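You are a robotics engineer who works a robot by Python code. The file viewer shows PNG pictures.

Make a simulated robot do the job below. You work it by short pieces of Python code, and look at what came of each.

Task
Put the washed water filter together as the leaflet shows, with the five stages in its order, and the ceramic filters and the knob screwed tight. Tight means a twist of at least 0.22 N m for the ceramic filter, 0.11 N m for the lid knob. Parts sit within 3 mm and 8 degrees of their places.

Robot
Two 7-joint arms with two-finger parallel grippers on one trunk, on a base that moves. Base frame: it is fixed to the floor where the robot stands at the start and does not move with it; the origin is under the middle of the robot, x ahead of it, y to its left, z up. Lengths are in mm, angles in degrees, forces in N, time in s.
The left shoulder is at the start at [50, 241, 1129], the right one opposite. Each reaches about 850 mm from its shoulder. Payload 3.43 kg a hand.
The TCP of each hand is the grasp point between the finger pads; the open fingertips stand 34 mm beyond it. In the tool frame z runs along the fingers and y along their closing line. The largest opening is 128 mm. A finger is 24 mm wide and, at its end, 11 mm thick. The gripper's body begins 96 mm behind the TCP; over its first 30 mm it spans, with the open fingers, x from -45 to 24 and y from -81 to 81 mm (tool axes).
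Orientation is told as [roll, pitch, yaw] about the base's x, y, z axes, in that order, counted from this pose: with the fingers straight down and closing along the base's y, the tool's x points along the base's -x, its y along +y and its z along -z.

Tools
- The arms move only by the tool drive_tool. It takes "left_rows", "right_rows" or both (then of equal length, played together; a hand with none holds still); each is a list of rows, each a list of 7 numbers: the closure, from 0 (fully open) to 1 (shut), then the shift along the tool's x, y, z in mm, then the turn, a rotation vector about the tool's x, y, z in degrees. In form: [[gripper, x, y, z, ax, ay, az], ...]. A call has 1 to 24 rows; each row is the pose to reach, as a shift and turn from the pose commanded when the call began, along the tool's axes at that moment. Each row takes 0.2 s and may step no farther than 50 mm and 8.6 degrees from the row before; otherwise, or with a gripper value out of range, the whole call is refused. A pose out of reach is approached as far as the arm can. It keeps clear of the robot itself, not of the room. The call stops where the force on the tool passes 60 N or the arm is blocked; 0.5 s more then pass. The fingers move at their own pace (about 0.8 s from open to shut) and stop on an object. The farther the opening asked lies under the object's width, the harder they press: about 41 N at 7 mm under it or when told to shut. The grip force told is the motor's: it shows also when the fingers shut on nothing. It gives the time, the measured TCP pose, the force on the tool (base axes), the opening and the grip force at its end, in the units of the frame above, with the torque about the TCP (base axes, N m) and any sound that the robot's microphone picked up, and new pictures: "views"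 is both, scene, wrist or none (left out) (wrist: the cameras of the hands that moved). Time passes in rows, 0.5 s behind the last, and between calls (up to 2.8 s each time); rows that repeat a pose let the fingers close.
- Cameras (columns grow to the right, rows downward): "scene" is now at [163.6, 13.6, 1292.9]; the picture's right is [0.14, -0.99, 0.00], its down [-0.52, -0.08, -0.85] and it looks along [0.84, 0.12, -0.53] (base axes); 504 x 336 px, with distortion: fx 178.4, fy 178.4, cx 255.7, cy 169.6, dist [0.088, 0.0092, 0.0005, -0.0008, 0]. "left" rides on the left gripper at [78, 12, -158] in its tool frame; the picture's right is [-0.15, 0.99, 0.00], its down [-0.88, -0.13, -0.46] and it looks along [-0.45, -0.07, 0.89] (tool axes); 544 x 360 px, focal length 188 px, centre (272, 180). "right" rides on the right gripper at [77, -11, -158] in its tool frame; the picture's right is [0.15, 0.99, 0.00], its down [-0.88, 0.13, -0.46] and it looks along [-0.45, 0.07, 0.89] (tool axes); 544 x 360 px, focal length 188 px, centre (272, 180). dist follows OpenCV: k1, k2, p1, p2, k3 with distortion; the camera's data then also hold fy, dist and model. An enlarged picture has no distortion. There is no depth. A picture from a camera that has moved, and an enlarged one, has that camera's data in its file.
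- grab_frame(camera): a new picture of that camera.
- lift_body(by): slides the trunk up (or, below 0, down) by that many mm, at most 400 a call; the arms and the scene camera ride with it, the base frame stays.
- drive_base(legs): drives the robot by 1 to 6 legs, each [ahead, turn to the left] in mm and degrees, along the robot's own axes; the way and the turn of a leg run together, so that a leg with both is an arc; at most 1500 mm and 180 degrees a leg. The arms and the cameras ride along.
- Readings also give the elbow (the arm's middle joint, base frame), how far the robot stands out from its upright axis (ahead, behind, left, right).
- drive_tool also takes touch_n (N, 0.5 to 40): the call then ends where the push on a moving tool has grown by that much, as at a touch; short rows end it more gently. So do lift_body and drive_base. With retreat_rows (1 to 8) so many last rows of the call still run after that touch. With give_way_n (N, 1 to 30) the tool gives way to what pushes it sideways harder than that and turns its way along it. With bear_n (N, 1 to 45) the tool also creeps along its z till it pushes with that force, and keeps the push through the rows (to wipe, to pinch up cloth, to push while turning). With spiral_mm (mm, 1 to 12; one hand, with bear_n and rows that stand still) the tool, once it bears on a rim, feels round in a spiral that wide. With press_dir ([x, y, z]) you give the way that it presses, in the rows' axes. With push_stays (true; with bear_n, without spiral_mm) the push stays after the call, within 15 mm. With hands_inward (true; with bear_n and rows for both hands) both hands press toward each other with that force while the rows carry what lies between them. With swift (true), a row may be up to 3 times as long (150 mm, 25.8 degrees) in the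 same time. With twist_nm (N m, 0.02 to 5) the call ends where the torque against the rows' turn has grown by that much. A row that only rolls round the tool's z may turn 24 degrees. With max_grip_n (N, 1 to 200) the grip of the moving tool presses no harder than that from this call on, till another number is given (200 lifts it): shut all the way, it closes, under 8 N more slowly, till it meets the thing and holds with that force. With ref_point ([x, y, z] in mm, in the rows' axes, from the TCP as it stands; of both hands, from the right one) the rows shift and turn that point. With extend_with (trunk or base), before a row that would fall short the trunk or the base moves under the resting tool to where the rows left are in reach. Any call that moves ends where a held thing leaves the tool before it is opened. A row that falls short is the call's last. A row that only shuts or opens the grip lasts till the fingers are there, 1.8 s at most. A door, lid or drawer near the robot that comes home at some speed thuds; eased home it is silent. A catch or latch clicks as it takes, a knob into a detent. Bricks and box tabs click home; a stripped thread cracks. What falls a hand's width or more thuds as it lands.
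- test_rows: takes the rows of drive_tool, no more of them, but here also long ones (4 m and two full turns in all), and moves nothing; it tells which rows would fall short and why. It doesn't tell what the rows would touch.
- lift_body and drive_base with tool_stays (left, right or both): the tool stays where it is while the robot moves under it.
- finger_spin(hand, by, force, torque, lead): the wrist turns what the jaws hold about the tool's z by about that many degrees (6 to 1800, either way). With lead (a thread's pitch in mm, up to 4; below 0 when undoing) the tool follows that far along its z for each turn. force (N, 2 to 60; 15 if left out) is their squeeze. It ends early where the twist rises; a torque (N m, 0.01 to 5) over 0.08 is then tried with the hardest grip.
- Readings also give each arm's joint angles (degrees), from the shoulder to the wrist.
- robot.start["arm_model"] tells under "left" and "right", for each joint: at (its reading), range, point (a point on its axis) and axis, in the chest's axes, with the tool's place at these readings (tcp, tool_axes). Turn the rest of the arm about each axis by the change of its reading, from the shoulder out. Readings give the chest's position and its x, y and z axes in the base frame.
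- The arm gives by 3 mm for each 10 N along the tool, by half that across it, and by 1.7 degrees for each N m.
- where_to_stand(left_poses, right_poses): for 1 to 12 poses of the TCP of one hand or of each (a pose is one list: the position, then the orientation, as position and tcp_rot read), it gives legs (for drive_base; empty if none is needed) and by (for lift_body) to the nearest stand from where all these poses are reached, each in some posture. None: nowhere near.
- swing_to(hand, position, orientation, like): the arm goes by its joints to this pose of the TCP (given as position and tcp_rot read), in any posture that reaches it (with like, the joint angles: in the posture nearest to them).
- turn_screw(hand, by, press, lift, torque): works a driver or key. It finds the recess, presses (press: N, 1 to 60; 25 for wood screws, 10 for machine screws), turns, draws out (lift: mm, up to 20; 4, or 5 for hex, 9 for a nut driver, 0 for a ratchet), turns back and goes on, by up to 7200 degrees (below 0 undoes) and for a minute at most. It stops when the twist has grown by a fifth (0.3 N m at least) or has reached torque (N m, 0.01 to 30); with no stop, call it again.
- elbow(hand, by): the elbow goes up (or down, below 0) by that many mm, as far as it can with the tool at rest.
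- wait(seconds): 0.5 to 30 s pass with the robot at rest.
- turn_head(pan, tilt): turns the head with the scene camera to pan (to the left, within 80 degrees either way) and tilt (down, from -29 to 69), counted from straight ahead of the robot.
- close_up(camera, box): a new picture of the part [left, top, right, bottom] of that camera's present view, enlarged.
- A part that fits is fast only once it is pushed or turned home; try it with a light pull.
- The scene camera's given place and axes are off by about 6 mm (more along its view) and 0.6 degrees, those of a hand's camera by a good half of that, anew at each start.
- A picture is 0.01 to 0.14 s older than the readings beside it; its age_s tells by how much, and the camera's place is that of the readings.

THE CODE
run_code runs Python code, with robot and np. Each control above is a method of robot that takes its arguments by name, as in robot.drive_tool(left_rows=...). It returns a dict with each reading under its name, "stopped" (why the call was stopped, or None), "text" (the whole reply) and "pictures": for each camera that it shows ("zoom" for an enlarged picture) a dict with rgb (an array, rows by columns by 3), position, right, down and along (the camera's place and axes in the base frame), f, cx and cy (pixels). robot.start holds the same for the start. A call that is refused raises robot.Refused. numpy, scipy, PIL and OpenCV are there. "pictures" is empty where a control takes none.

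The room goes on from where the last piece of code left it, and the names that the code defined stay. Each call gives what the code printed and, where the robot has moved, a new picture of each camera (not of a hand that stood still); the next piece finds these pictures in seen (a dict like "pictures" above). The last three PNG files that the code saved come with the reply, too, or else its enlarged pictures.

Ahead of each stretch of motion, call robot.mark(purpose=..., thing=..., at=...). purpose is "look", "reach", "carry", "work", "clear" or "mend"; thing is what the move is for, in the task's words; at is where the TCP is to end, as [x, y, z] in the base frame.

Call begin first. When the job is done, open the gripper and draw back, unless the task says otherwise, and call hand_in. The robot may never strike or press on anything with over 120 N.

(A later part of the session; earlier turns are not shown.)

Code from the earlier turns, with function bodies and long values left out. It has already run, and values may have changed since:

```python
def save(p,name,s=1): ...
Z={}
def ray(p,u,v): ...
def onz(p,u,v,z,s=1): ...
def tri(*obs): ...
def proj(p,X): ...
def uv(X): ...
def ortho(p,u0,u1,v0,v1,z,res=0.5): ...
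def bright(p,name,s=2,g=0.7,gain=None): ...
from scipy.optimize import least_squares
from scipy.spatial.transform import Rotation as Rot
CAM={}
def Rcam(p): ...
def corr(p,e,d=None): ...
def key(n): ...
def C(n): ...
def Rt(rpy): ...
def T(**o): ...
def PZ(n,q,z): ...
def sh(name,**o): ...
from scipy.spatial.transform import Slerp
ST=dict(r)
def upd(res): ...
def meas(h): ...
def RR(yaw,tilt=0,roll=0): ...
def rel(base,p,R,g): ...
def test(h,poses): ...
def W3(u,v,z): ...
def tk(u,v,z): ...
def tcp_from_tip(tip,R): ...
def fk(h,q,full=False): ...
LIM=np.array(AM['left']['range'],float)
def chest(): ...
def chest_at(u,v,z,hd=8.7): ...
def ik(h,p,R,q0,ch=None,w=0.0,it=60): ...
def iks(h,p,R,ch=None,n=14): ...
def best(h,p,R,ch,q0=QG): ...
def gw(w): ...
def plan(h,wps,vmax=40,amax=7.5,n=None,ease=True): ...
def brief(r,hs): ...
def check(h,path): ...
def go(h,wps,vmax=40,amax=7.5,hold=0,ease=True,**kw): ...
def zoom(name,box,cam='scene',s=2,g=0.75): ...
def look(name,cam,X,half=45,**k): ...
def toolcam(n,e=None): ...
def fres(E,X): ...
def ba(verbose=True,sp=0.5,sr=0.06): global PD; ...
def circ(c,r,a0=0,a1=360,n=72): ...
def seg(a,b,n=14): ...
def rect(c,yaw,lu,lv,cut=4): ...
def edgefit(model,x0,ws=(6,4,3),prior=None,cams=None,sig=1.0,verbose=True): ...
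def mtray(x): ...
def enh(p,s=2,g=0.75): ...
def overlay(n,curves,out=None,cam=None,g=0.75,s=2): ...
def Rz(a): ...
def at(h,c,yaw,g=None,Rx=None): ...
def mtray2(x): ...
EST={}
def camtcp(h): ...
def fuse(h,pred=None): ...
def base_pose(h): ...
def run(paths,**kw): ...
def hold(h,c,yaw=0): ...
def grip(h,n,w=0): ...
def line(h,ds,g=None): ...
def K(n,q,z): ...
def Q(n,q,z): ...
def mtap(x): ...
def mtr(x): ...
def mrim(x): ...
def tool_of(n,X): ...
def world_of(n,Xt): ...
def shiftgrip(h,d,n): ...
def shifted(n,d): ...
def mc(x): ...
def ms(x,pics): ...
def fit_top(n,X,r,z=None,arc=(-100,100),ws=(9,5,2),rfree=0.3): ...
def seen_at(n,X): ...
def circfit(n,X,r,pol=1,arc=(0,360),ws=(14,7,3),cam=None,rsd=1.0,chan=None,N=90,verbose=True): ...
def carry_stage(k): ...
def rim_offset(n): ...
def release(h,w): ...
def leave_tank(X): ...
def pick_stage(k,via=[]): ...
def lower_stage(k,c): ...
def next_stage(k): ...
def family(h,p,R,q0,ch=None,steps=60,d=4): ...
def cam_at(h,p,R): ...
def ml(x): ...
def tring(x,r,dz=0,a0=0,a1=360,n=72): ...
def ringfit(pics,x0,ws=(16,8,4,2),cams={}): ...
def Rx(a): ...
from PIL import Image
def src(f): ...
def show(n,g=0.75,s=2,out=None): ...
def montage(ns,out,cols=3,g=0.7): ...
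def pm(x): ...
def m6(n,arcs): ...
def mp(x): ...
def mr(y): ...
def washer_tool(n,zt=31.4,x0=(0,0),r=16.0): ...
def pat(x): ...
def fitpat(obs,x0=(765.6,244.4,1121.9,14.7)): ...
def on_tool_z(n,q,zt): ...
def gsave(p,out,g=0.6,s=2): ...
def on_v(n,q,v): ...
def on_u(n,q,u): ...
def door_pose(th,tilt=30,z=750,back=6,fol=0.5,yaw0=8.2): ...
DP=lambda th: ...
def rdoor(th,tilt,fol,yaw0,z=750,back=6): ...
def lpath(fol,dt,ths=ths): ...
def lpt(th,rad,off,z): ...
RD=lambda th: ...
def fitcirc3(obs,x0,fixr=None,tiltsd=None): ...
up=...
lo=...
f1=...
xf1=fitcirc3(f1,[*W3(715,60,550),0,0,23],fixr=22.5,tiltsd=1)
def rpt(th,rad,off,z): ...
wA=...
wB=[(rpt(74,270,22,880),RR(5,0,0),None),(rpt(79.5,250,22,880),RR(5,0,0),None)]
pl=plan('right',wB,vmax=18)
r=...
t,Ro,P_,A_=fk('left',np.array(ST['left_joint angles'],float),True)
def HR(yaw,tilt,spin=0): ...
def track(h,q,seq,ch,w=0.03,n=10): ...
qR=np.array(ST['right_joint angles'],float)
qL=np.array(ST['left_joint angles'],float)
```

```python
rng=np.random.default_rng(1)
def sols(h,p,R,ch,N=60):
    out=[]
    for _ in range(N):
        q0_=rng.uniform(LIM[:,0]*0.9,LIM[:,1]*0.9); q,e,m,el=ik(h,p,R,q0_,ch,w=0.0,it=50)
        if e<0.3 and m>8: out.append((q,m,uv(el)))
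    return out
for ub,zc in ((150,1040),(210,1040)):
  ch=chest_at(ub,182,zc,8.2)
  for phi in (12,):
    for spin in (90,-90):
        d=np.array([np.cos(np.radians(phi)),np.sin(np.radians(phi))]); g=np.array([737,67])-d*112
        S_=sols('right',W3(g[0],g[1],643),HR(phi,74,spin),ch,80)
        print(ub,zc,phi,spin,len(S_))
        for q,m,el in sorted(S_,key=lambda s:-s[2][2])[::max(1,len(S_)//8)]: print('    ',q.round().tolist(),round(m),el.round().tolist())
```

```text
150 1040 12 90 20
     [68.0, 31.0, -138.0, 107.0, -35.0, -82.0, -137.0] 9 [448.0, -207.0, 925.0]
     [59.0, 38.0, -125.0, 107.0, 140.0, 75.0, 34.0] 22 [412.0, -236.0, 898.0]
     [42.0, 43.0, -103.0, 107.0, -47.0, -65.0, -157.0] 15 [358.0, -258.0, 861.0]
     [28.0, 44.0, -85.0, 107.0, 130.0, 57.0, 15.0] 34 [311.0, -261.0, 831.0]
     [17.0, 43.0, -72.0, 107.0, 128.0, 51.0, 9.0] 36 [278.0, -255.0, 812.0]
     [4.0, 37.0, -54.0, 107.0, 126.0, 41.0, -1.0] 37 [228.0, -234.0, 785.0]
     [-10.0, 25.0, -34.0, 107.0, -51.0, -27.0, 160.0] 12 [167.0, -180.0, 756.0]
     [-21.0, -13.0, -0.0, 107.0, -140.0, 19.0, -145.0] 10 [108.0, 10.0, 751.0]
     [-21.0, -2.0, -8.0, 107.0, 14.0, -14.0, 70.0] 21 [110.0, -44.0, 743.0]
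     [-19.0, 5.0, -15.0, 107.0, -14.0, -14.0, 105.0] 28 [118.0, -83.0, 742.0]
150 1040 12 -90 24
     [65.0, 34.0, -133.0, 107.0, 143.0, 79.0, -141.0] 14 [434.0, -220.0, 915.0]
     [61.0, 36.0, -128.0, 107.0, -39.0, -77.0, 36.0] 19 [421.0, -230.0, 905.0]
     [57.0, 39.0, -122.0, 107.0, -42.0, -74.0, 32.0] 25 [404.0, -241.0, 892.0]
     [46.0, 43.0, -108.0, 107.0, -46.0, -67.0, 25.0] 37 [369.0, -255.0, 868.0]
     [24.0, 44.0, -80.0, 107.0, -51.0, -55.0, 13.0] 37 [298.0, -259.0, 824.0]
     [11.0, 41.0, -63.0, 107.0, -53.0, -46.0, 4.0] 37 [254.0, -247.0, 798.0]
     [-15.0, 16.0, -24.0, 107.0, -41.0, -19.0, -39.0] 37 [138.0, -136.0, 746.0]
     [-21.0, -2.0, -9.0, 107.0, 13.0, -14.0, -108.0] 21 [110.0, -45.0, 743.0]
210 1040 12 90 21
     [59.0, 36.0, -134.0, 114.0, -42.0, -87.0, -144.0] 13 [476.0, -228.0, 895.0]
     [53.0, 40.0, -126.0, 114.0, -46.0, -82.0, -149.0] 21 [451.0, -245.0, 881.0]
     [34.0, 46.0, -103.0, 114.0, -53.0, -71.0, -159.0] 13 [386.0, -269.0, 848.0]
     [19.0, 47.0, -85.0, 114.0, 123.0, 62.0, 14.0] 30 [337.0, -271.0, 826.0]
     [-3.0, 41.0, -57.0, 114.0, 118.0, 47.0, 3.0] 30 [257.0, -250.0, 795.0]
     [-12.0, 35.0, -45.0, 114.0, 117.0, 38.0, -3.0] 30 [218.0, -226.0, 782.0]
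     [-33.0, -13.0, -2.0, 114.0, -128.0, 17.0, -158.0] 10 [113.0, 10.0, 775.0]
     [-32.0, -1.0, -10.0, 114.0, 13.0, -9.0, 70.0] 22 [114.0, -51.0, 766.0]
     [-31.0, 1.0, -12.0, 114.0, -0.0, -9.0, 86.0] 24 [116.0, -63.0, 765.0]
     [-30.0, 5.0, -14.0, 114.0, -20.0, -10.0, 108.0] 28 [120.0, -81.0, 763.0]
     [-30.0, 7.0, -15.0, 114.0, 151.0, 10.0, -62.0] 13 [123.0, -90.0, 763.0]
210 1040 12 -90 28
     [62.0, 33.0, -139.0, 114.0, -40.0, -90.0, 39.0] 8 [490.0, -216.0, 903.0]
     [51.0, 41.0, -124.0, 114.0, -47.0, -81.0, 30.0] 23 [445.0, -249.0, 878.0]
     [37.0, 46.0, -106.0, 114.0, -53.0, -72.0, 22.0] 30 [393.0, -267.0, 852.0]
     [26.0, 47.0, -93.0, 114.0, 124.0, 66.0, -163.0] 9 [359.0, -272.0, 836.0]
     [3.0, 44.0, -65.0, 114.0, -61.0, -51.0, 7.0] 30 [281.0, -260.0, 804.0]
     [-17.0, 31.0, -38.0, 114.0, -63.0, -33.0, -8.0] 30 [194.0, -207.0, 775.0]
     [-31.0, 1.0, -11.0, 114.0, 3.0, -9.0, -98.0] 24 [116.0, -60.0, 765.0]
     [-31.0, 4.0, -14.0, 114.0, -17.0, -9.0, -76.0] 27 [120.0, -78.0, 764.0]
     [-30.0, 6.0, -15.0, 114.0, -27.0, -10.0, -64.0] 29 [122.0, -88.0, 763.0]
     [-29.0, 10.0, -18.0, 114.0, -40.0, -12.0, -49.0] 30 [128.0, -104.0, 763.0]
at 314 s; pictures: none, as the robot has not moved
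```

```python
wr=[(W3(440,-130,872),HR(3,18),gw(30)),(W3(585,25,765),HR(15,50),gw(70))]
wl=[(W3(410,400,925),HR(-12,24),gw(50)),(W3(575,290,765),HR(-32,52),gw(70))]
pl=plan('left',wl,vmax=36); pr_=plan('right',wr,vmax=36,n=len(pl)); print(len(pl),len(pr_))
print(track('right',qR,[(a,b) for a,b,_ in wr],chest())[1]); print(track('left',qL,[(a,b) for a,b,_ in wl],chest())[1])
if check('right',pr_) and check('left',pl):
    robot.mark(purpose='reach',thing='knob, washer and ceramic filters in the cupboard',at=wr[-1][0].tolist())
    r=run({'right':pr_,'left':pl})
    print(uv(ST['right_elbow']),uv(ST['left_elbow']))
    look('L1','left',W3(745,90,610),half=75,g=0.6); look('L2','right',W3(745,90,610),half=85,g=0.6)
```

```text
17 17
[{'err': np.float64(0.0), 'marg': 18, 'jump': 7, 'el': [128.0, -314.0, 1124.0], 'vr': (-329, -314), 'q': [91.0, 60.0, -96.0, 101.0, -102.0, 71.0, -140.0]}, {'err': np.float64(0.0), 'marg': 13, 'jump': 6, 'el': [205.0, -213.0, 1024.0], 'vr': (-308, -213), 'q': [69.0, 34.0, -95.0, 78.0, -151.0, 34.0, -117.0]}]
[{'err': np.float64(0.0), 'marg': 15, 'jump': 4, 'el': [147.0, 668.0, 1153.0], 'vr': (668, 692), 'q': [100.0, 55.0, -99.0, 115.0, -103.0, 71.0, -129.0]}, {'err': np.float64(0.0), 'marg': 27, 'jump': 7, 'el': [214.0, 573.0, 1032.0], 'vr': (573, 664), 'q': [72.0, 32.0, -101.0, 75.0, -137.0, 19.0, -136.0]}]
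every row is in reach
every row is in reach
right pos [575.3, 109.8, 766.5] uv [585.1  26.6 766.5] rot [0.4, -50.1, 22.9] F [-0.4, 0.0, 0.3] T [0.03, 0.01, 0.0] w 69.8 gf 0.1 q [  78.   32. -111.   77. -153.   29. -102.]
left pos [527.8, 370.9, 761.7] uv [575.3 291.8 761.7] rot [0.1, -51.8, -23.6] F [-0.4, 0.0, -0.4] T [-0.03, 0.03, 0.01] w 69.8 gf 0.0 q [  76.   31. -109.   74. -142.   16. -125.]
t 317.7 stopped: None ["left joints allow a turn about the tool's z of: [80.0, -360.0]", "right joints allow a turn about the tool's z of: [350.0, -100.0]", 'stops so far: 1']
right est [575.6 108.5 766.2] uv [585.2  25.3 766.2] read-est [-0.3  1.3  0.3] cam-est [ 0.4 -0.5  1.3]
left est [527.6 370.1 763.7] uv [575.  291.1 763.7] read-est [ 0.2  0.8 -2. ] cam-est [-0.3  0.8 -0.1]
[ 221.9 -201.9 1065.4] [ 220.2  566.5 1048.5]
at 318 s; pictures: scene, right, left, L1.png, L2.png
```

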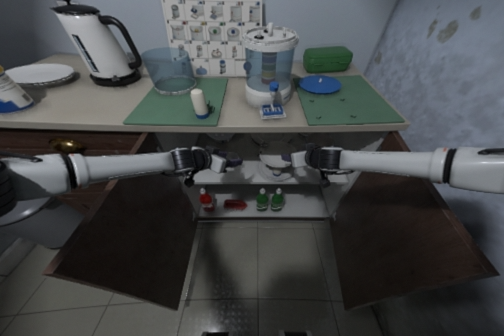

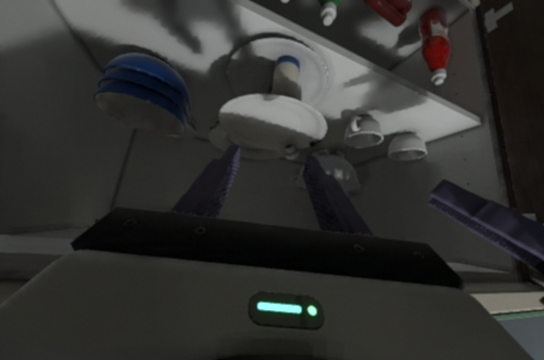

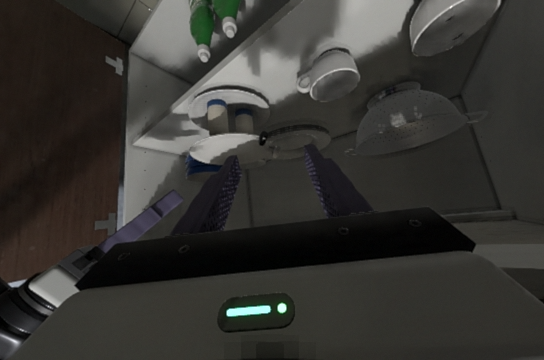

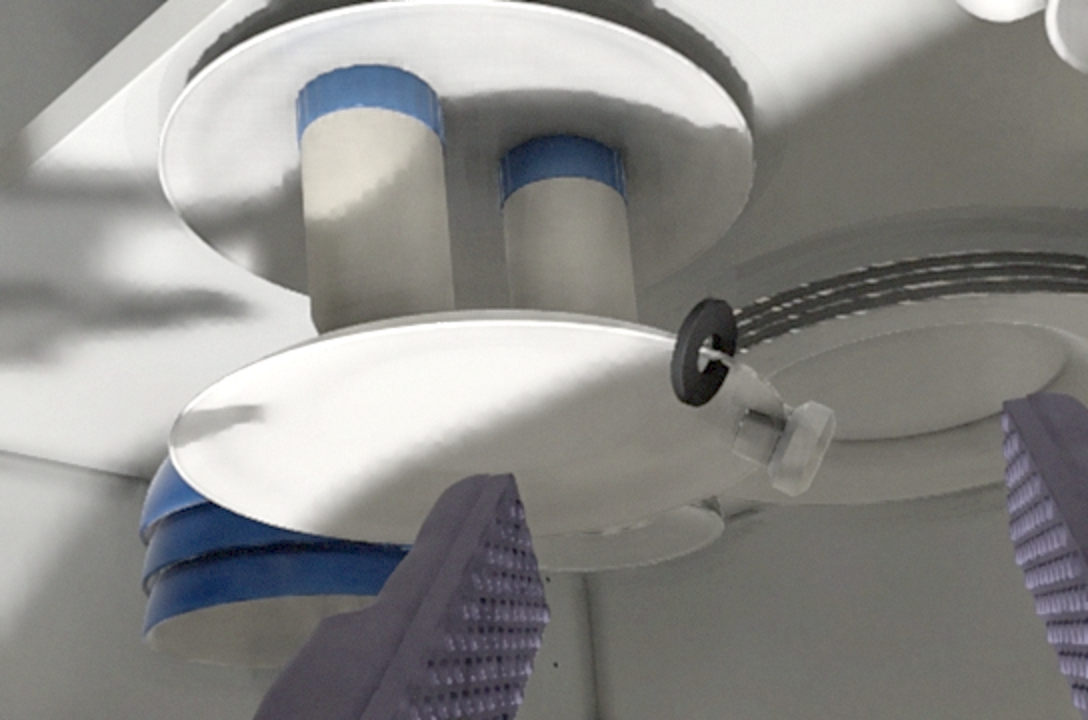

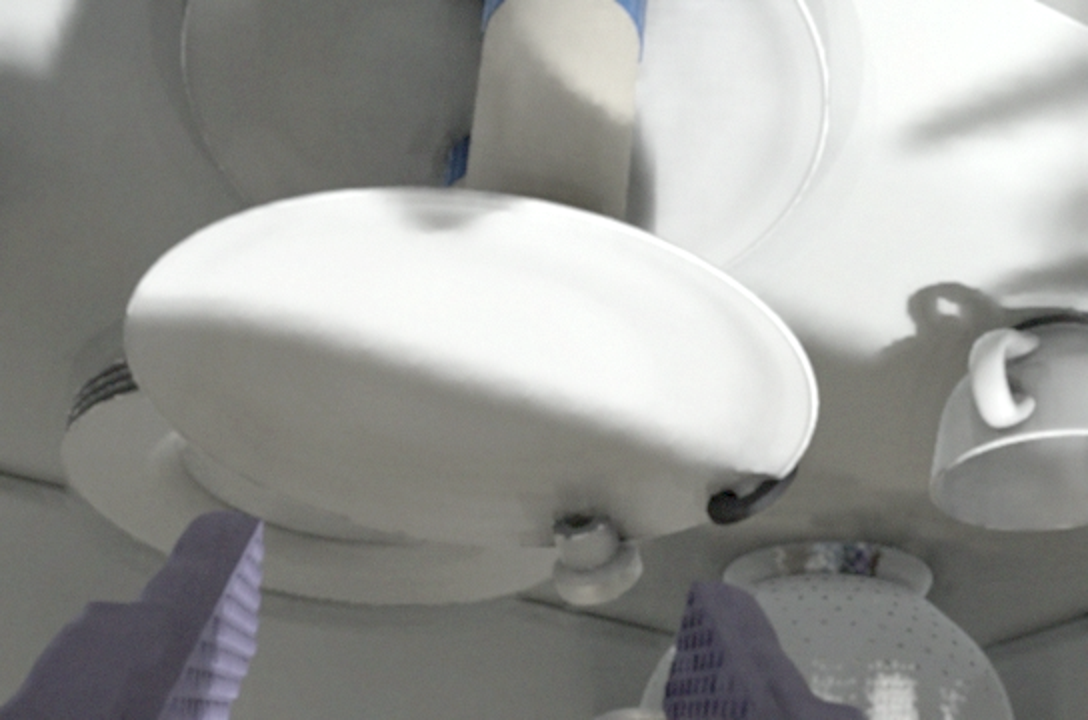

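```python
def flip(n,g=0.6,s=2):
    a=Z[n]['rgb'].astype(float); a=(a/np.percentile(a,99.5)).clip(0,1)**g*255
    Image.fromarray(a.astype(np.uint8)[::-1,::-1]).resize((a.shape[1]*s,a.shape[0]*s),Image.BICUBIC).save(n+'f.png')
zoom('L3',[251,127,295,156],'left',g=0.6); zoom('L4',[278,138,324,168],'right',g=0.6)
```

```text
at 318 s; pictures: L3.png, L4.png
```

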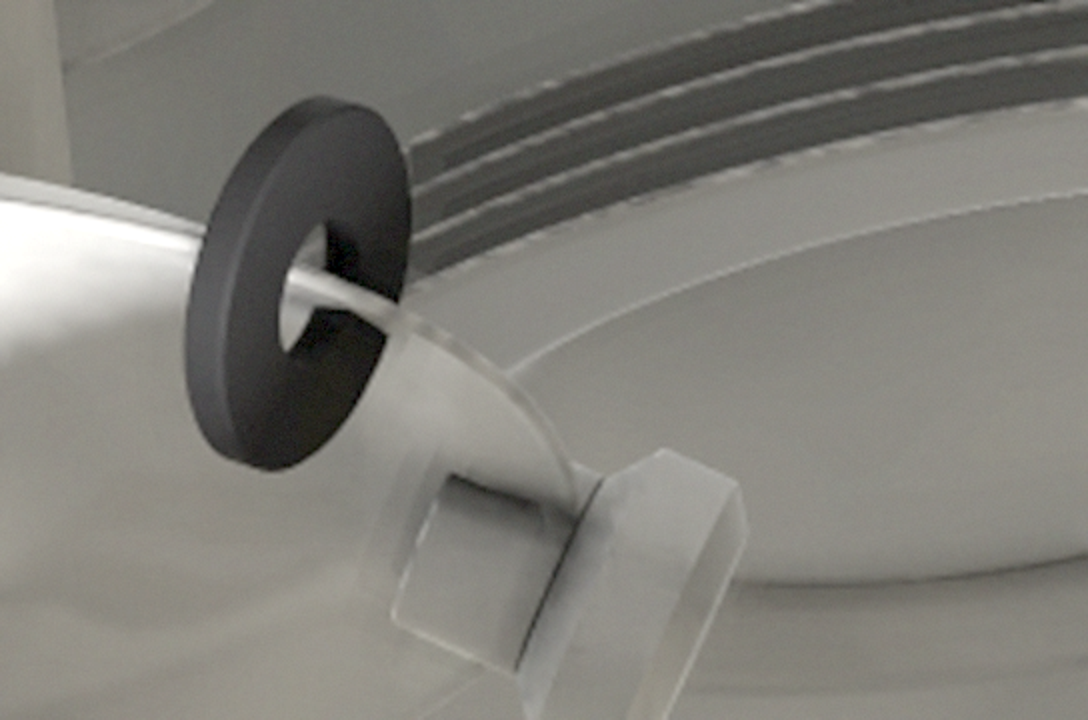

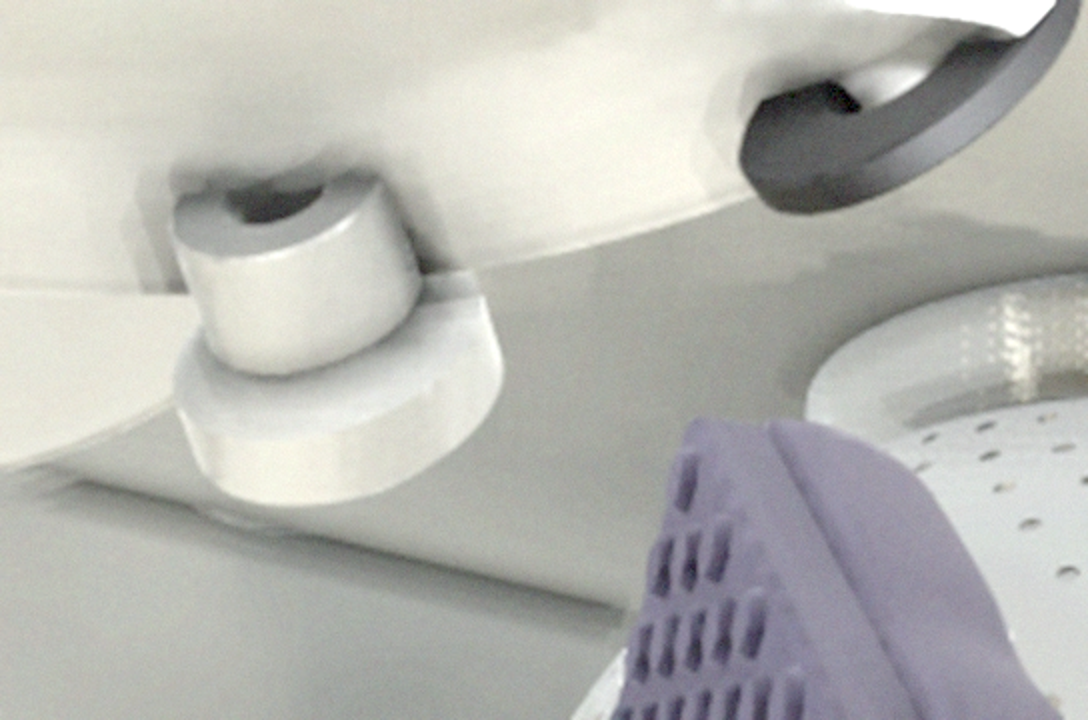

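```python
up={'L1':[(170,440),(185,407),(240,368),(330,335),(430,318),(520,313),(620,324),(670,338),(760,380),(215,503),(300,532),(380,544),(600,528),(700,500)],
    'L2':[(124,330),(140,280),(200,228),(290,196),(400,187),(520,196),(640,231),(740,290),(800,355),(818,410),(805,462),(150,410),(200,465),(280,512),(400,541),(520,547),(660,535)],
    'K18':up['K18']}
xu=fitcirc3(up,[*W3(737,67,640),0,0,98])
lo2={'L1':[(161,160),(180,100),(240,52),(330,17),(440,1),(560,8),(660,45),(730,100),(752,160),(735,225),(190,230),(250,275)],'L2':[(186,40),(190,110),(225,185),(828,100),(815,175),(770,240),(815,25)],'K18':lo['K18']}
xl=fitcirc3(lo2,[*W3(737,67,543),0,0,98])
F1=fitcirc3({'L1':[(300,148),(312,124),(340,111),(372,107),(410,114),(435,130),(443,150)],'K18':f1['K18'],'K19':f1['K19']},xf1,fixr=22.7,tiltsd=0.5)
F2=fitcirc3({'L1':[(503,208),(515,190),(540,180),(565,177),(595,181),(618,193),(626,205)],'K19':[(645,412),(680,420),(705,440),(716,470)]},[*W3(773,84,546),0,0,23],fixr=22.7,tiltsd=0.5)
sh('washer',L3=(314,287),K12=(440,492)); sh('knob head centre',L3=(655,600),L4=(338,410),K12=(518,208)); sh('knob socket',L3=(425,535),L4=(278,200),K12=(597,292))
```

```text
uv [740.6  66.4 637.7] tilt [-0.3 -0.7] r 100.2 rms 4.2
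uv [740.5  66.7 540.9] tilt [-0.3 -0.9] r 99.9 rms 3.2
uv [698.6  67.4 541.3] tilt [ 0.1 -0.3] r 22.5 rms 2.4
uv [774.9  77.9 539.3] tilt [ 0.  -0.3] r 22.6 rms 1.0
washer [707.1 266.9 635.5] uv [737.9 163.3 635.5] [1.2, 1.2]
knob head centre [782.6 260.5 645.3] uv [811.8 146.2 645.3] [1.7, 3.0, 1.6]
knob socket [769.5 242.4 634.9] uv [796.2 130.2 634.9] [0.2, 0.4, 0.5]
at 318 s; pictures: none, as the robot has not moved
```

```python
PC=np.array([740.5,66.5]); ZR=638.
def segdist(a,b,th,hinge,sgn):
    """least distance of the segment a-b (uvz) to a door leaf"""
    s,c=np.sin(np.radians(th)),np.cos(np.radians(th)); d=np.array([-s,sgn*c]); out=[]
    for t in np.linspace(0,1,9):
        p=a+(b-a)*t; l=np.clip((p[:2]-hinge)@d,0,450); q=np.r_[hinge+d*l,min(p[2],866)]; out.append(np.linalg.norm(p-q))
    return min(out)
def clear(h,q,ch):
    c,Rc=ch; t,Ro,P,A=fk(h,q,True); U=np.array([uv(c+Rc@x) for x in P]); T_=uv(c+Rc@t)
    door=(80,np.array([625.,-305.]),1) if h=='right' else (88,np.array([620.,572.]),-1)
    d=min(segdist(U[1],U[3],*door),segdist(U[3],U[5],*door))-66
    wall=U[3][1]+440-73
    return round(d),round(wall)
def track2(h,q,seq,w=0.03,n=10,verbose=True):
    """seq of (p,R,chest)"""
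    q=np.array(q,float); prev=None
    for p1,R1,ch1 in seq:
        if prev is None: prev=(p1,R1,ch1); continue
        p0_,R0_,ch0=prev; sl=Slerp([0,1],Rot.from_matrix(np.array([R0_,R1]))); E=[];M=[];J=[];Cc=[]
        for s in np.linspace(0,1,n+1)[1:]:
            ch=(ch0[0]+(ch1[0]-ch0[0])*s,ch1[1])
            qn,e,m,el=ik(h,p0_+(p1-p0_)*s,sl(s).as_matrix(),q,ch,w=w); J.append(np.abs(qn-q).max()); q=qn; E.append(e);M.append(m);Cc.append(clear(h,q,ch))
        if verbose: print('  ',uv(p1).round(),'err',round(max(E),1),'marg',round(min(M)),'jump',round(max(J)),'door,wall',np.min(Cc,0),'el',uv(el).round(),q.round().tolist())
        prev=(p1,R1,ch1)
    return q
def plate_pose(c,zr,phi,spin=90,tilt=76,depth=22,out=0):
    """hand pose for the plate's centre c, rim height zr; the tips reach depth inside the rim"""
    R=HR(phi,tilt,spin); d=np.array([np.cos(np.radians(phi)),np.sin(np.radians(phi))]); rim=np.array(c)-d*99.5
    return W3(rim[0],rim[1],zr-1.5)-R[:,2]*(34.4-depth+out),R
qR=np.array(ST['right_joint angles'],float); qL=np.array(ST['left_joint angles'],float)
ch0=chest()
for spin in (90,-90):
  for ub,zc in ((-100,1030),(-50,1060)):
    ch=chest_at(ub,182,zc,8.2); chH=chest_at(ub,182,1121,8.2); print(spin,ub,zc)
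    seq=[(*EST['right'],ch0),(*plate_pose(PC,ZR,15,spin,out=60),ch),(*plate_pose(PC,ZR,15,spin),ch),(*plate_pose([470,110],ZR+40,20,spin),ch),(*plate_pose([440,150],950,40,spin),ch),(*plate_pose([ub+430,200],zc+20,70,spin),ch)]
    track2('right',qR,seq)
```

```text
90 -100 1030
   [576.  23. 654.] err 0.0 marg 2 jump 13 door,wall [-20 144] el [ 60. -83. 740.] [17.0, 5.0, -12.0, 72.0, -148.0, 13.0, -115.0]
   [633.  38. 640.] err 0.0 marg 19 jump 3 door,wall [ 86 284] el [129. -83. 777.] [32.0, 6.0, -23.0, 50.0, -128.0, 3.0, -125.0]
   [365.  72. 680.] err 0.0 marg 13 jump 11 door,wall [106 300] el [-148.  -46.  736.] [-22.0, -2.0, -9.0, 116.0, -150.0, 22.0, -126.0]
   [355.  78. 952.] err 0.0 marg 1 jump 7 door,wall [ 54 183] el [  49. -184.  763.] [16.0, 24.0, -7.0, 143.0, -135.0, 71.0, -86.0]
   [ 292.   95. 1052.] err 0.0 marg 1 jump 6 door,wall [12 84] el [ 105. -283.  881.] [41.0, 47.0, -9.0, 133.0, -82.0, 64.0, -96.0]
90 -50 1060
   [576.  23. 654.] err 0.0 marg 1 jump 17 door,wall [-27 140] el [ 62. -84. 757.] [8.0, 5.0, -11.0, 78.0, -143.0, 11.0, -121.0]
   [633.  38. 640.] err 0.0 marg 23 jump 2 door,wall [ 85 282] el [129. -85. 779.] [21.0, 6.0, -19.0, 59.0, -129.0, 2.0, -129.0]
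   [365.  72. 680.] err 0.0 marg 21 jump 9 door,wall [102 294] el [-140.  -68.  783.] [-31.0, 2.0, -12.0, 115.0, -142.0, 12.0, -133.0]
   [355.  78. 952.] err 109.9 marg 0 jump 7 door,wall [ 57 196] el [  18. -171.  771.] [-0.0, 21.0, -3.0, 144.0, -138.0, 69.0, -92.0]
   [ 342.   95. 1082.] err 97.2 marg 0 jump 6 door,wall [-7 88] el [ 157. -280.  907.] [41.0, 46.0, -9.0, 133.0, -82.0, 65.0, -95.0]
-90 -100 1030
   [576.  23. 654.] err 267.4 marg 0 jump 26 door,wall [ 18 157] el [257. -90. 996.] [87.0, 8.0, -147.0, 80.0, -164.0, 59.0, -102.0]
   [633.  38. 640.] err 293.0 marg 0 jump 3 door,wall [130 280] el [251. -59. 954.] [79.0, 2.0, -147.0, 57.0, -164.0, 46.0, -97.0]
   [365.  72. 680.] err 276.5 marg 0 jump 11 door,wall [134 290] el [ 246.   32. 1056.] [98.0, -15.0, -147.0, 124.0, -164.0, 97.0, -91.0]
   [355.  78. 952.] err 318.5 marg 0 jump 10 door,wall [248 439] el [  71.   72. 1284.] [158.0, -23.0, -147.0, 144.0, -164.0, 83.0, -55.0]
   [ 292.   95. 1052.] err 700.8 marg 0 jump 28 door,wall [264 439] el [  73.   72. 1284.] [158.0, -23.0, -147.0, 144.0, -164.0, 115.0, 26.0]
-90 -50 1060
   [576.  23. 654.] err 264.4 marg 0 jump 32 door,wall [ 27 150] el [ 306.  -81. 1013.] [84.0, 6.0, -147.0, 86.0, -164.0, 68.0, -102.0]
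   [633.  38. 640.] err 282.2 marg 0 jump 2 door,wall [151 288] el [300. -60. 980.] [78.0, 2.0, -147.0, 67.0, -164.0, 56.0, -99.0]
   [365.  72. 680.] err 320.1 marg 0 jump 9 door,wall [156 301] el [ 283.   68. 1048.] [91.0, -22.0, -147.0, 126.0, -164.0, 107.0, -86.0]
   [355.  78. 952.] err 489.5 marg 0 jump 13 door,wall [237 439] el [ 123.   72. 1313.] [158.0, -23.0, -147.0, 144.0, -164.0, 105.0, -38.0]
   [ 342.   95. 1082.] err 700.8 marg 0 jump 19 door,wall [248 439] el [ 123.   72. 1314.] [158.0, -23.0, -147.0, 144.0, -164.0, 115.0, 26.0]
at 318 s; pictures: none, as the robot has not moved
```

```python
for spin in (90,-90):
  for ub,zc in ((-100,1040),):
    ch=chest_at(ub,182,zc,8.2)
    S_=sols('right',*plate_pose(PC,ZR,15,spin),ch,100); print(spin,ub,zc,len(S_))
    S_=sorted(S_,key=lambda s:-s[2][2])
    for q,m,el in S_[::max(1,len(S_)//7)]: print('    ',q.round().tolist(),round(m),el.round().tolist(),clear('right',q,ch))
    cand=[s for s in S_ if s[0][5]<-25 and s[1]>14]
    if cand:
        q=cand[0][0]; chN=chest_at(90,182,zc,8.2); chB=chest_at(-170,182,zc,8.2)
        seq=[(*plate_pose(PC,ZR,15,spin),ch),(*plate_pose(PC,ZR+30,15,spin),ch),(*plate_pose([420,100],720,25,spin),chB),(*plate_pose([735,-100],770,8,spin),chN),(*plate_pose(PC,548,12,spin),chN)]
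        track2('right',q,seq,w=0.01)
```

```text
90 -100 1040 40
     [68.0, 14.0, -131.0, 46.0, -43.0, -37.0, -110.0] 16 [228.0, -118.0, 914.0] (58, 249)
     [57.0, 19.0, -98.0, 46.0, -59.0, -27.0, -125.0] 42 [199.0, -140.0, 872.0] (22, 227)
     [43.0, 17.0, -63.0, 46.0, -76.0, -15.0, -140.0] 32 [164.0, -131.0, 826.0] (31, 236)
     [35.0, 10.0, -37.0, 46.0, 84.0, 4.0, 36.0] 33 [141.0, -103.0, 799.0] (65, 264)
     [34.0, 8.0, -30.0, 46.0, 55.0, 1.0, 58.0] 31 [136.0, -91.0, 793.0] (77, 276)
     [33.0, 7.0, -28.0, 46.0, 26.0, 1.0, 85.0] 30 [134.0, -89.0, 792.0] (80, 278)
     [33.0, 7.0, -26.0, 46.0, -22.0, 1.0, 132.0] 30 [133.0, -86.0, 791.0] (83, 281)
     [33.0, 6.0, -25.0, 46.0, 129.0, -1.0, -21.0] 29 [133.0, -83.0, 790.0] (86, 284)
   [633.  38. 670.] err 0.0 marg 20 jump 4 door,wall [ 20 210] el [ 214. -157.  908.] [65.0, 22.0, -110.0, 55.0, -45.0, -31.0, -129.0]
   [319.  53. 722.] err 0.0 marg 20 jump 9 door,wall [-21  76] el [  64. -290.  944.] [65.0, 51.0, -118.0, 118.0, -46.0, -55.0, -152.0]
   [ 625. -116.  772.] err 0.0 marg 20 jump 2 door,wall [-39  19] el [ 243. -348.  991.] [68.0, 72.0, -110.0, 119.0, -39.0, -47.0, -151.0]
   [631.  43. 550.] err 0.0 marg 23 jump 7 door,wall [-58  28] el [ 322. -192.  826.] [41.0, 29.0, -107.0, 74.0, -55.0, -57.0, -136.0]
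-90 -100 1040 46
     [69.0, 13.0, -135.0, 46.0, -40.0, -38.0, 72.0] 12 [231.0, -113.0, 919.0] (66, 254)
     [60.0, 18.0, -107.0, 46.0, 125.0, 30.0, -122.0] 39 [207.0, -138.0, 883.0] (28, 230)
     [49.0, 19.0, -77.0, 46.0, -69.0, -20.0, 46.0] 42 [178.0, -139.0, 844.0] (22, 228)
     [36.0, 11.0, -38.0, 46.0, 86.0, 5.0, -144.0] 28 [142.0, -104.0, 800.0] (63, 262)
     [34.0, 8.0, -30.0, 46.0, -124.0, -1.0, 57.0] 31 [136.0, -92.0, 793.0] (77, 275)
     [33.0, 7.0, -28.0, 46.0, 27.0, 1.0, -95.0] 30 [134.0, -89.0, 792.0] (80, 278)
     [33.0, 7.0, -27.0, 46.0, 5.0, 1.0, -74.0] 30 [134.0, -88.0, 791.0] (81, 280)
     [33.0, 6.0, -24.0, 46.0, -57.0, 1.0, -15.0] 29 [132.0, -82.0, 790.0] (87, 284)
   [633.  38. 670.] err 0.0 marg 21 jump 4 door,wall [ 13 208] el [ 209. -159.  901.] [63.0, 22.0, -105.0, 55.0, -47.0, -30.0, 48.0]
   [319.  53. 722.] err 0.0 marg 26 jump 9 door,wall [-30  67] el [  32. -300.  915.] [52.0, 54.0, -102.0, 118.0, -46.0, -49.0, 20.0]
   [ 625. -116.  772.] err 0.0 marg 24 jump 2 door,wall [-50  18] el [ 226. -349.  971.] [51.0, 73.0, -91.0, 119.0, -38.0, -44.0, 24.0]
   [631.  43. 550.] err 0.0 marg 28 jump 7 door,wall [-64  26] el [ 289. -197.  805.] [32.0, 30.0, -91.0, 74.0, -63.0, -50.0, 39.0]
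at 318 s; pictures: none, as the robot has not moved
```

```python
for phi in (-25,-5):
 for spin in (90,-90):
  for ub,zc in ((-20,1040),):
    ch=chest_at(ub,182,zc,8.2)
    S_=sols('left',*plate_pose(PC,ZR,phi,spin),ch,100); print(phi,spin,ub,zc,len(S_))
    S_=sorted(S_,key=lambda s:-s[2][2])
    for q,m,el in S_[::max(1,len(S_)//6)]: print('    ',q.round().tolist(),round(m),el.round().tolist(),clear('left',q,ch)[0])
print(qL)
```

```text
-25 90 -20 1040 32
     [69.0, -6.0, -137.0, 50.0, -25.0, -44.0, 57.0] 10 [311.0, 378.0, 915.0] 121
     [66.0, -3.0, -129.0, 50.0, -30.0, -42.0, 52.0] 18 [307.0, 390.0, 903.0] 108
     [54.0, 2.0, -100.0, 50.0, -45.0, -34.0, 34.0] 25 [279.0, 416.0, 855.0] 77
     [44.0, 2.0, -78.0, 50.0, -55.0, -26.0, 21.0] 25 [249.0, 415.0, 820.0] 74
     [38.0, -0.0, -63.0, 50.0, -61.0, -20.0, 11.0] 23 [227.0, 404.0, 800.0] 82
     [28.0, -9.0, -34.0, 50.0, -65.0, -7.0, -16.0] 14 [185.0, 362.0, 778.0] 111
     [25.0, -13.0, -25.0, 50.0, -49.0, -4.0, -41.0] 10 [176.0, 346.0, 777.0] 122
-25 -90 -20 1040 26
     [67.0, -4.0, -133.0, 50.0, -28.0, -43.0, -126.0] 14 [309.0, 385.0, 908.0] 114
     [61.0, 0.0, -116.0, 50.0, -37.0, -39.0, -137.0] 23 [296.0, 405.0, 881.0] 90
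     [52.0, 3.0, -95.0, 50.0, -47.0, -32.0, -149.0] 23 [272.0, 417.0, 846.0] 75
     [41.0, 1.0, -72.0, 50.0, -58.0, -24.0, -163.0] 9 [240.0, 411.0, 811.0] 76
     [35.0, -2.0, -56.0, 50.0, 116.0, 17.0, 6.0] 21 [216.0, 396.0, 793.0] 87
     [25.0, -15.0, -21.0, 50.0, -23.0, -2.0, 109.0] 8 [172.0, 338.0, 777.0] 128
     [25.0, -14.0, -22.0, 50.0, 145.0, 3.0, -57.0] 9 [173.0, 341.0, 777.0] 126
-5 90 -20 1040 0
-5 -90 -20 1040 0
[  75.9   30.6 -108.6   73.9 -141.9   16.1 -125.3]
at 318 s; pictures: none, as the robot has not moved
```

```python
FA=np.array([698.6,67.4]); FB=np.array([774.9,77.9])
def fpose(F,z=586,phi=18,tilt=56,out=0):
    R=HR(phi,tilt); return W3(F[0],F[1],z)-R[:,2]*(8+out),R
for ub,zc in ((50,1040),(80,1060)):
    ch=chest_at(ub,182,zc,8.2); print('stand',ub,zc)
    q1=track2('left',qL,[(*EST['left'],ch0),(*EST['left'],ch)],w=0.01)
    q2=track2('right',qR,[(*EST['right'],ch0),(*EST['right'],ch),(*fpose(FA,out=80),ch),(*fpose(FA),ch),(*fpose(FB),ch),(*fpose([500,20],660),ch),(*fpose([480,-30],960,10,45),ch),(*fpose([660,-60],960,10,45),ch)],w=0.02)
    for spin in (90,-90):
        S_=[s for s in sols('left',*plate_pose(PC,ZR,-25,spin,out=65),ch,80) if s[0][5]<0]
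        S_=sorted(S_,key=lambda s:np.abs(s[0][:4]-q1[:4]).sum()); qs=S_[0][0]; print(' spin',spin,qs.round().tolist(),S_[0][2].round(),clear('left',qs,ch))
        c,Rc=ch; pts=[]
        for s in np.linspace(0,1,6):
            q=q1+(qs-q1)*s; t,Ro=fk('left',q); pts.append((uv(c+Rc@(t+Ro[:,2]*34)).round().tolist(),clear('left',q,ch)[0]))
        print('  swing',pts)
        track2('left',qs,[(*plate_pose(PC,ZR,-25,spin,out=65),ch),(*plate_pose(PC,ZR,-25,spin),ch),(*plate_pose(PC+[-10,100],ZR+125,-25,spin),ch),(*plate_pose(PC,548,-25,spin),ch)],w=0.01)
```

```text
stand 50 1040
   [575. 291. 764.] err 0.0 marg 11 jump 6 door,wall [ 13 948] el [291. 656. 966.] [69.0, 52.0, -92.0, 119.0, -153.0, 43.0, -121.0]
   [585.  25. 766.] err 0.0 marg 7 jump 5 door,wall [29 74] el [ 292. -293.  970.] [70.0, 53.0, -92.0, 121.0, -157.0, 58.0, -107.0]
   [629.  45. 635.] err 58.7 marg 0 jump 14 door,wall [-59  77] el [ 165. -128.  744.] [9.0, 14.0, -22.0, 95.0, -164.0, 42.0, -172.0]
   [692.  65. 590.] err 46.3 marg 0 jump 3 door,wall [ 35 241] el [ 227. -101.  760.] [21.0, 9.0, -27.0, 71.0, -164.0, 31.0, -172.0]
   [769.  76. 590.] err 32.4 marg 0 jump 6 door,wall [ 69 259] el [ 329. -102.  835.] [46.0, 11.0, -61.0, 43.0, -161.0, 17.0, -147.0]
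   [494.  18. 664.] err 75.4 marg 0 jump 14 door,wall [ 36 216] el [  31. -151.  751.] [-17.0, 18.0, -14.0, 125.0, -164.0, 47.0, -172.0]
   [474. -31. 966.] err 67.1 marg 0 jump 12 door,wall [-55  51] el [ 265. -316.  982.] [65.0, 58.0, -37.0, 143.0, -115.0, 100.0, -121.0]
   [654. -61. 966.] err 0.0 marg 4 jump 5 door,wall [75 44] el [ 296. -300. 1040.] [88.0, 54.0, -70.0, 105.0, -115.0, 73.0, -139.0]
 spin 90 [39.0, 20.0, -89.0, 88.0, -44.0, -48.0, 9.0] [289. 509. 809.] (-14, 876)
  swing [([598.0, 277.0, 743.0], 13), ([529.0, 169.0, 713.0], -14), ([501.0, 92.0, 739.0], -38), ([529.0, 60.0, 764.0], -53), ([585.0, 76.0, 738.0], -47), ([612.0, 126.0, 647.0], -14)]
   [639. 114. 640.] err 0.0 marg 33 jump 2 door,wall [-10 826] el [308. 459. 812.] [42.0, 10.0, -87.0, 70.0, -46.0, -40.0, 15.0]
   [629. 214. 764.] err 0.0 marg 36 jump 4 door,wall [-65 841] el [312. 584. 879.] [52.0, 35.0, -86.0, 105.0, -23.0, -46.0, -1.0]
   [639. 114. 550.] err 0.0 marg 22 jump 11 door,wall [-63 763] el [286. 396. 793.] [37.0, -1.0, -88.0, 41.0, -73.0, -35.0, 44.0]
 spin -90 [49.0, 19.0, -102.0, 88.0, -40.0, -55.0, -162.0] [323. 504. 840.] (-9, 872)
  swing [([598.0, 277.0, 743.0], 13), ([524.0, 167.0, 711.0], -9), ([493.0, 90.0, 735.0], -28), ([521.0, 57.0, 757.0], -41), ([579.0, 72.0, 730.0], -43), ([612.0, 126.0, 647.0], -9)]
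   [639. 114. 640.] err 0.0 marg 11 jump 2 door,wall [ -3 819] el [347. 452. 854.] [54.0, 9.0, -106.0, 70.0, -38.0, -48.0, -152.0]
   [629. 214. 764.] err 0.0 marg 15 jump 4 door,wall [ -5 834] el [364. 569. 964.] [76.0, 31.0, -115.0, 105.0, -24.0, -54.0, -157.0]
   [639. 114. 550.] err 0.0 marg 17 jump 11 door,wall [ -1 756] el [315. 389. 818.] [46.0, -3.0, -112.0, 41.0, -54.0, -43.0, -130.0]
stand 80 1060
   [575. 291. 764.] err 0.0 marg 4 jump 6 door,wall [ 11 950] el [303. 662. 963.] [61.0, 54.0, -88.0, 123.0, -160.0, 46.0, -120.0]
   [585.  25. 766.] err 0.7 marg 0 jump 6 door,wall [30 68] el [ 308. -299.  973.] [64.0, 54.0, -91.0, 125.0, -164.0, 60.0, -104.0]
   [629.  45. 635.] err 79.2 marg 0 jump 17 door,wall [-61  72] el [ 163. -125.  758.] [3.0, 14.0, -21.0, 98.0, -164.0, 40.0, -172.0]
   [692.  65. 590.] err 66.4 marg 0 jump 3 door,wall [ 39 244] el [228. -98. 768.] [15.0, 9.0, -25.0, 75.0, -164.0, 29.0, -172.0]
   [769.  76. 590.] err 55.5 marg 0 jump 4 door,wall [ 71 270] el [314. -87. 811.] [34.0, 7.0, -37.0, 50.0, -164.0, 21.0, -167.0]
   [494.  18. 664.] err 94.8 marg 0 jump 12 door,wall [ 40 221] el [  26. -146.  780.] [-24.0, 17.0, -13.0, 125.0, -164.0, 42.0, -172.0]
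   [474. -31. 966.] err 117.8 marg 0 jump 14 door,wall [-51  45] el [ 278. -322.  985.] [57.0, 60.0, -31.0, 144.0, -116.0, 101.0, -119.0]
   [654. -61. 966.] err 34.1 marg 0 jump 6 door,wall [83 37] el [ 309. -312. 1042.] [82.0, 58.0, -66.0, 113.0, -118.0, 75.0, -136.0]
 spin 90 [40.0, 20.0, -97.0, 89.0, -46.0, -54.0, 15.0] [322. 508. 831.] (-13, 875)
  swing [([598.0, 277.0, 743.0], 11), ([521.0, 167.0, 709.0], -14), ([487.0, 89.0, 735.0], -35), ([517.0, 56.0, 761.0], -46), ([578.0, 71.0, 734.0], -48), ([612.0, 126.0, 647.0], -13)]
   [639. 114. 640.] err 0.0 marg 34 jump 2 door,wall [ -9 829] el [333. 462. 828.] [41.0, 11.0, -93.0, 72.0, -48.0, -45.0, 19.0]
   [629. 214. 764.] err 0.0 marg 37 jump 5 door,wall [-58 844] el [334. 589. 894.] [51.0, 36.0, -90.0, 107.0, -29.0, -49.0, 3.0]
   [639. 114. 550.] err 0.0 marg 22 jump 11 door,wall [-62 765] el [307. 398. 806.] [35.0, -1.0, -94.0, 41.0, -71.0, -40.0, 46.0]
 spin -90 [47.0, 18.0, -105.0, 89.0, -43.0, -59.0, -160.0] [344. 503. 850.] (-7, 870)
  swing [([598.0, 277.0, 743.0], 11), ([516.0, 164.0, 708.0], -11), ([480.0, 85.0, 734.0], -30), ([511.0, 52.0, 758.0], -40), ([574.0, 68.0, 729.0], -43), ([612.0, 126.0, 647.0], -7)]
   [639. 114. 640.] err 0.0 marg 13 jump 2 door,wall [ -2 823] el [360. 456. 854.] [49.0, 10.0, -105.0, 72.0, -42.0, -51.0, -153.0]
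   [629. 214. 764.] err 0.0 marg 13 jump 5 door,wall [-11 838] el [382. 575. 959.] [70.0, 33.0, -113.0, 107.0, -28.0, -57.0, -159.0]
   [639. 114. 550.] err 0.0 marg 15 jump 11 door,wall [ -6 758] el [330. 391. 824.] [42.0, -2.0, -112.0, 41.0, -57.0, -46.0, -130.0]
at 318 s; pictures: none, as the robot has not moved
```

```python
for ub,zc in ((-60,1000),(-40,1040),(-20,1060),(0,1100)):
  ch=chest_at(ub,182,zc,8.2)
  for phi in (-22,-30):
    S_=[s for s in sols('left',*plate_pose(PC,ZR,phi,90,out=50),ch,50) if s[0][5]<-20 and s[1]>15]
    if not S_: print(ub,zc,phi,'none'); continue
    qs=sorted(S_,key=lambda s:abs(s[0][2]+108))[0][0]; print(ub,zc,phi,qs.round().tolist(),clear('left',qs,ch)[0])
    track2('left',qs,[(*plate_pose(PC,ZR,phi,90,out=50),ch),(*plate_pose(PC,ZR,phi,90),ch),(*plate_pose(PC+[-25,10],ZR+60,phi,90),ch)],w=0.01)
```

```text
-60 1000 -22 [57.0, 9.0, -96.0, 67.0, -31.0, -41.0, 17.0] 39
   [637. 108. 640.] err 0.0 marg 22 jump 3 door,wall [ 43 766] el [245. 398. 825.] [56.0, -1.0, -91.0, 46.0, -39.0, -30.0, 23.0]
   [612. 118. 700.] err 0.0 marg 24 jump 3 door,wall [ 40 773] el [259. 454. 847.] [60.0, 9.0, -92.0, 69.0, -23.0, -41.0, 8.0]
-60 1000 -30 [73.0, 10.0, -124.0, 67.0, -34.0, -39.0, 47.0] 42
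   [644. 122. 640.] err 0.0 marg 26 jump 3 door,wall [ 39 787] el [260. 420. 846.] [61.0, 3.0, -102.0, 45.0, -50.0, -23.0, 44.0]
   [619. 132. 700.] err 0.0 marg 28 jump 4 door,wall [ 15 795] el [266. 479. 869.] [65.0, 14.0, -98.0, 69.0, -27.0, -30.0, 17.0]
-40 1040 -22 [48.0, 8.0, -89.0, 64.0, -42.0, -39.0, 17.0] 45
   [637. 108. 640.] err 0.0 marg 20 jump 3 door,wall [ 50 755] el [246. 388. 841.] [50.0, -3.0, -88.0, 41.0, -51.0, -30.0, 30.0]
   [612. 118. 700.] err 0.0 marg 22 jump 3 door,wall [ 43 764] el [256. 450. 852.] [52.0, 9.0, -87.0, 68.0, -32.0, -40.0, 9.0]
-40 1040 -30 [59.0, 13.0, -107.0, 64.0, -46.0, -35.0, 38.0] 23
   [644. 122. 640.] err 0.0 marg 25 jump 3 door,wall [ 27 779] el [258. 412. 853.] [53.0, 2.0, -94.0, 41.0, -64.0, -22.0, 48.0]
   [619. 132. 700.] err 0.0 marg 26 jump 5 door,wall [ 18 788] el [269. 477. 878.] [58.0, 14.0, -95.0, 68.0, -36.0, -30.0, 20.0]
-20 1060 -22 [60.0, 5.0, -117.0, 64.0, -32.0, -51.0, 37.0] 67
   [637. 108. 640.] err 0.0 marg 20 jump 3 door,wall [ 67 756] el [268. 389. 863.] [51.0, -3.0, -100.0, 42.0, -47.0, -35.0, 37.0]
   [612. 118. 700.] err 0.0 marg 22 jump 3 door,wall [ 41 765] el [274. 453. 869.] [52.0, 9.0, -92.0, 69.0, -34.0, -43.0, 14.0]
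-20 1060 -30 [60.0, 11.0, -114.0, 64.0, -46.0, -40.0, 43.0] 33
   [644. 122. 640.] err 0.0 marg 25 jump 3 door,wall [ 34 782] el [273. 415. 866.] [52.0, 2.0, -98.0, 43.0, -63.0, -26.0, 49.0]
   [619. 132. 700.] err 0.0 marg 27 jump 5 door,wall [ 16 791] el [278. 480. 882.] [55.0, 14.0, -94.0, 69.0, -40.0, -32.0, 21.0]
0 1100 -22 [52.0, 4.0, -113.0, 58.0, -41.0, -50.0, 39.0] 75
   [637. 108. 640.] err 0.0 marg 16 jump 3 door,wall [ 77 735] el [266. 368. 884.] [46.0, -7.0, -99.0, 33.0, -59.0, -35.0, 46.0]
   [612. 118. 700.] err 0.0 marg 19 jump 5 door,wall [ 51 747] el [273. 445. 884.] [46.0, 8.0, -91.0, 65.0, -43.0, -42.0, 19.0]
0 1100 -30 [41.0, 12.0, -87.0, 59.0, -67.0, -29.0, 36.0] 27
   [644. 122. 640.] err 0.0 marg 22 jump 4 door,wall [ 33 762] el [268. 395. 881.] [45.0, -1.0, -92.0, 34.0, -82.0, -26.0, 60.0]
   [619. 132. 700.] err 0.0 marg 24 jump 6 door,wall [ 23 774] el [266. 472. 882.] [44.0, 13.0, -85.0, 65.0, -52.0, -28.0, 21.0]
at 318 s; pictures: none, as the robot has not moved
```

```python
PHI=-20; UB,ZC=-15,1065
ch=chest_at(UB,182,ZC,8.2); Ppre,Rpre=plate_pose(PC,ZR,PHI,90,out=55)
S_=[s for s in sols('left',Ppre,Rpre,ch,80) if s[0][5]<-20 and s[1]>12]
qs=sorted(S_,key=lambda s:abs(s[0][2]+118))[0][0]; print(qs.round(),clear('left',qs,ch))
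c,Rc=chest(); print(uv(c),np.degrees(np.arctan2(Rc[1,0],Rc[0,0])))
t,Ro=fk('left',qs); Pnow=c+Rc@t; Rnow=Rc@Ro; print('swing target',uv(Pnow))
qL=np.array(ST['left_joint angles'],float)
for s in np.linspace(0,1,9):
    q=qL+(qs-qL)*s; t,Ro=fk('left',q); print(uv(c+Rc@(t+Ro[:,2]*34)).round().tolist(),'cam',uv(c+Rc@(t+Ro@[90,12,-158])).round().tolist(),clear('left',q,chest())[0])
def to_rpy(R):
    s=least_squares(lambda e:Rot.from_matrix(Rt(e).T@R).as_rotvec(),[0,-30,0]); best=s
    for e0 in ([80,0,60],[-80,0,-100],[80,-10,-100],[-80,0,70]):
        s=least_squares(lambda e:Rot.from_matrix(Rt(e).T@R).as_rotvec(),e0)
        if s.cost<1e-10 and abs(s.x[1])<=90: best=s
    return [float((a+180)%360-180) for a in best.x]
print(to_rpy(Rnow)); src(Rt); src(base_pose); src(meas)
```

```text
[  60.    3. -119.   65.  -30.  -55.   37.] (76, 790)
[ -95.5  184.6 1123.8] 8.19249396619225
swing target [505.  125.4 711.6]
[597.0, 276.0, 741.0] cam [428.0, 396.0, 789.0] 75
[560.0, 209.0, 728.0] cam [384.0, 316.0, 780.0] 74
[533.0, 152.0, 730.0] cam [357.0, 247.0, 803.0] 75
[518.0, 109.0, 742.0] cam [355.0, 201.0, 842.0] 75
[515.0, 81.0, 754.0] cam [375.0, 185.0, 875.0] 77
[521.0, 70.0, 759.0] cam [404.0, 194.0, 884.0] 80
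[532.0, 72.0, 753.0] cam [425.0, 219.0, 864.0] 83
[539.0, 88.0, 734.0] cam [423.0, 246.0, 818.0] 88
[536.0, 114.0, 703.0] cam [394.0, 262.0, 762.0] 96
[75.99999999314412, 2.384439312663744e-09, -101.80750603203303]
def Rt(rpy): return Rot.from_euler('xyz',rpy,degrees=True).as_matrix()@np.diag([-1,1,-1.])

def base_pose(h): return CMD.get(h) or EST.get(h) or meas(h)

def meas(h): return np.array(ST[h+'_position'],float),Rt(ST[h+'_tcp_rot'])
at 318 s; pictures: none, as the robot has not moved
```

```python
pr_=plan('right',[(W3(482,-65,872),HR(15,40),gw(66))],vmax=32)
if check('right',pr_):
    robot.mark(purpose='clear',thing='room for the left hand',at=pr_[-1][0].tolist())
    r=run({'right':pr_}); print(uv(ST['right_elbow']),ST['stands out'])
    robot.mark(purpose='reach',thing='upper dinner plate that covers the ceramic filters',at=plate_pose(PC,ZR,PHI,90)[0].tolist())
    try:
        r=upd(robot.swing_to(hand='left',position=Pnow.tolist(),orientation=to_rpy(Rnow),like=[float(a) for a in qs])); brief(r,['left'])
        EST.pop('left'); fuse('left'); print(uv(ST['left_elbow']))
    except robot.Refused as e: print('refused',e)
```

```text
every row is in reach
right pos [485.6, 4.6, 872.2] uv [481.3 -64.7 872.2] rot [0.2, -40.3, 23.3] F [0.6, 1.0, 0.1] T [0.01, 0.06, 0.04] w 65.8 gf 0.1 q [ 104.   56. -122.  108. -124.   39. -124.]
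t 320.5 stopped: None ["right joints allow a turn about the tool's z of: [360.0, -60.0]", 'stops so far: 1']
right est [486.    4.3 872.4] uv [481.7 -65.1 872.4] read-est [-0.4  0.3 -0.2] cam-est [-0.1 -0.4  0.7]
[ 138.4 -305.  1163.8] [723.0, 280.0, 453.0, 561.0]
left pos [480.0, 197.1, 711.5] uv [503.2 126.6 711.5] rot [75.8, 0.0, -101.9] F [0.3, 0.1, -0.5] T [-0.01, 0.0, 0.02] w 69.8 gf 0.1 q [  57.    4. -115.   64.  -33.  -53.   34.]
t 324.3 stopped: None ['stops so far: 1']
left est [480.3 196.7 711.8] uv [503.4 126.2 711.8] read-est [-0.3  0.4 -0.3] cam-est [ 0.2 -0.3  0.3]
[211.1 431.3 953.8]
at 324 s; pictures: scene, right, left
```

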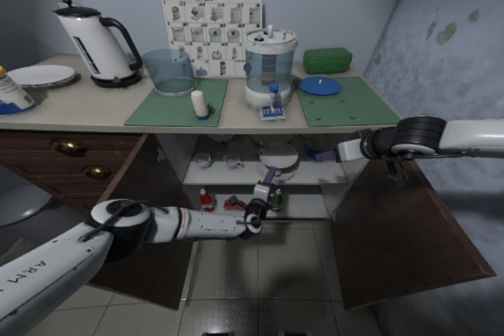

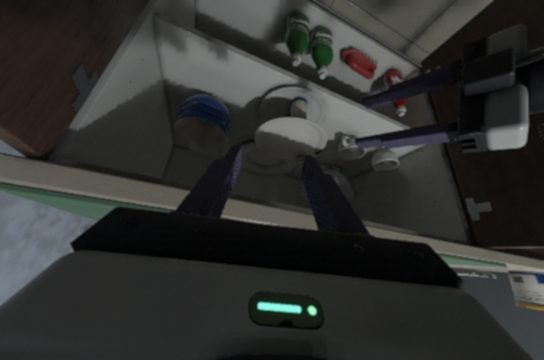

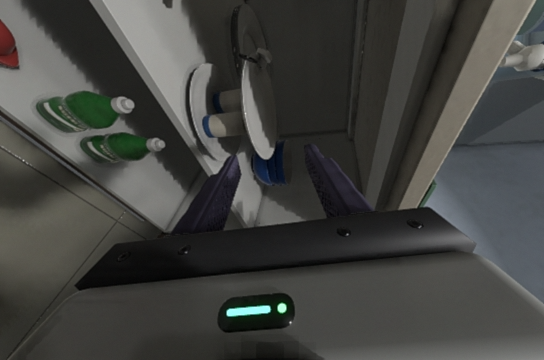

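```python
r=upd(robot.lift_body(by=-58))
r=upd(robot.drive_base(legs=[[78,0]])); print(r['stopped'],uv([*ST['robot x, y, heading'][:2],0]),ST['robot x, y, heading'],ST['chest position'])
EST.clear(); fuse('left'); fuse('right'); print(uv(ST['left_elbow']),uv(ST['right_elbow']))
look('M1','left',W3(700,85,620),half=85,g=0.6); look('M2','right',W3(690,90,630),half=70,g=0.6); look('M3','scene',W3(690,90,630),half=42,g=0.6)
```

```text
None [-16.7 181.4   0. ] [-42.4, 177.2, 8.4] [-43.3, 180.5, 1071.6]
left est [558.4 207.5 654.7] uv [582.3 125.8 654.7] read-est [0.2 0.8 0.3] cam-est [-0.1 -0.6 -0.2]
right est [562.2  16.4 815.1] uv [558.7 -64.  815.1] read-est [ 0.3 -0.7 -0.6] cam-est [-0.3  0.5  0.4]
[286.8 427.2 895.3] [ 213.7 -305.9 1105.6]
at 327 s; pictures: scene, right, left, M1.png, M2.png, M3.png
```

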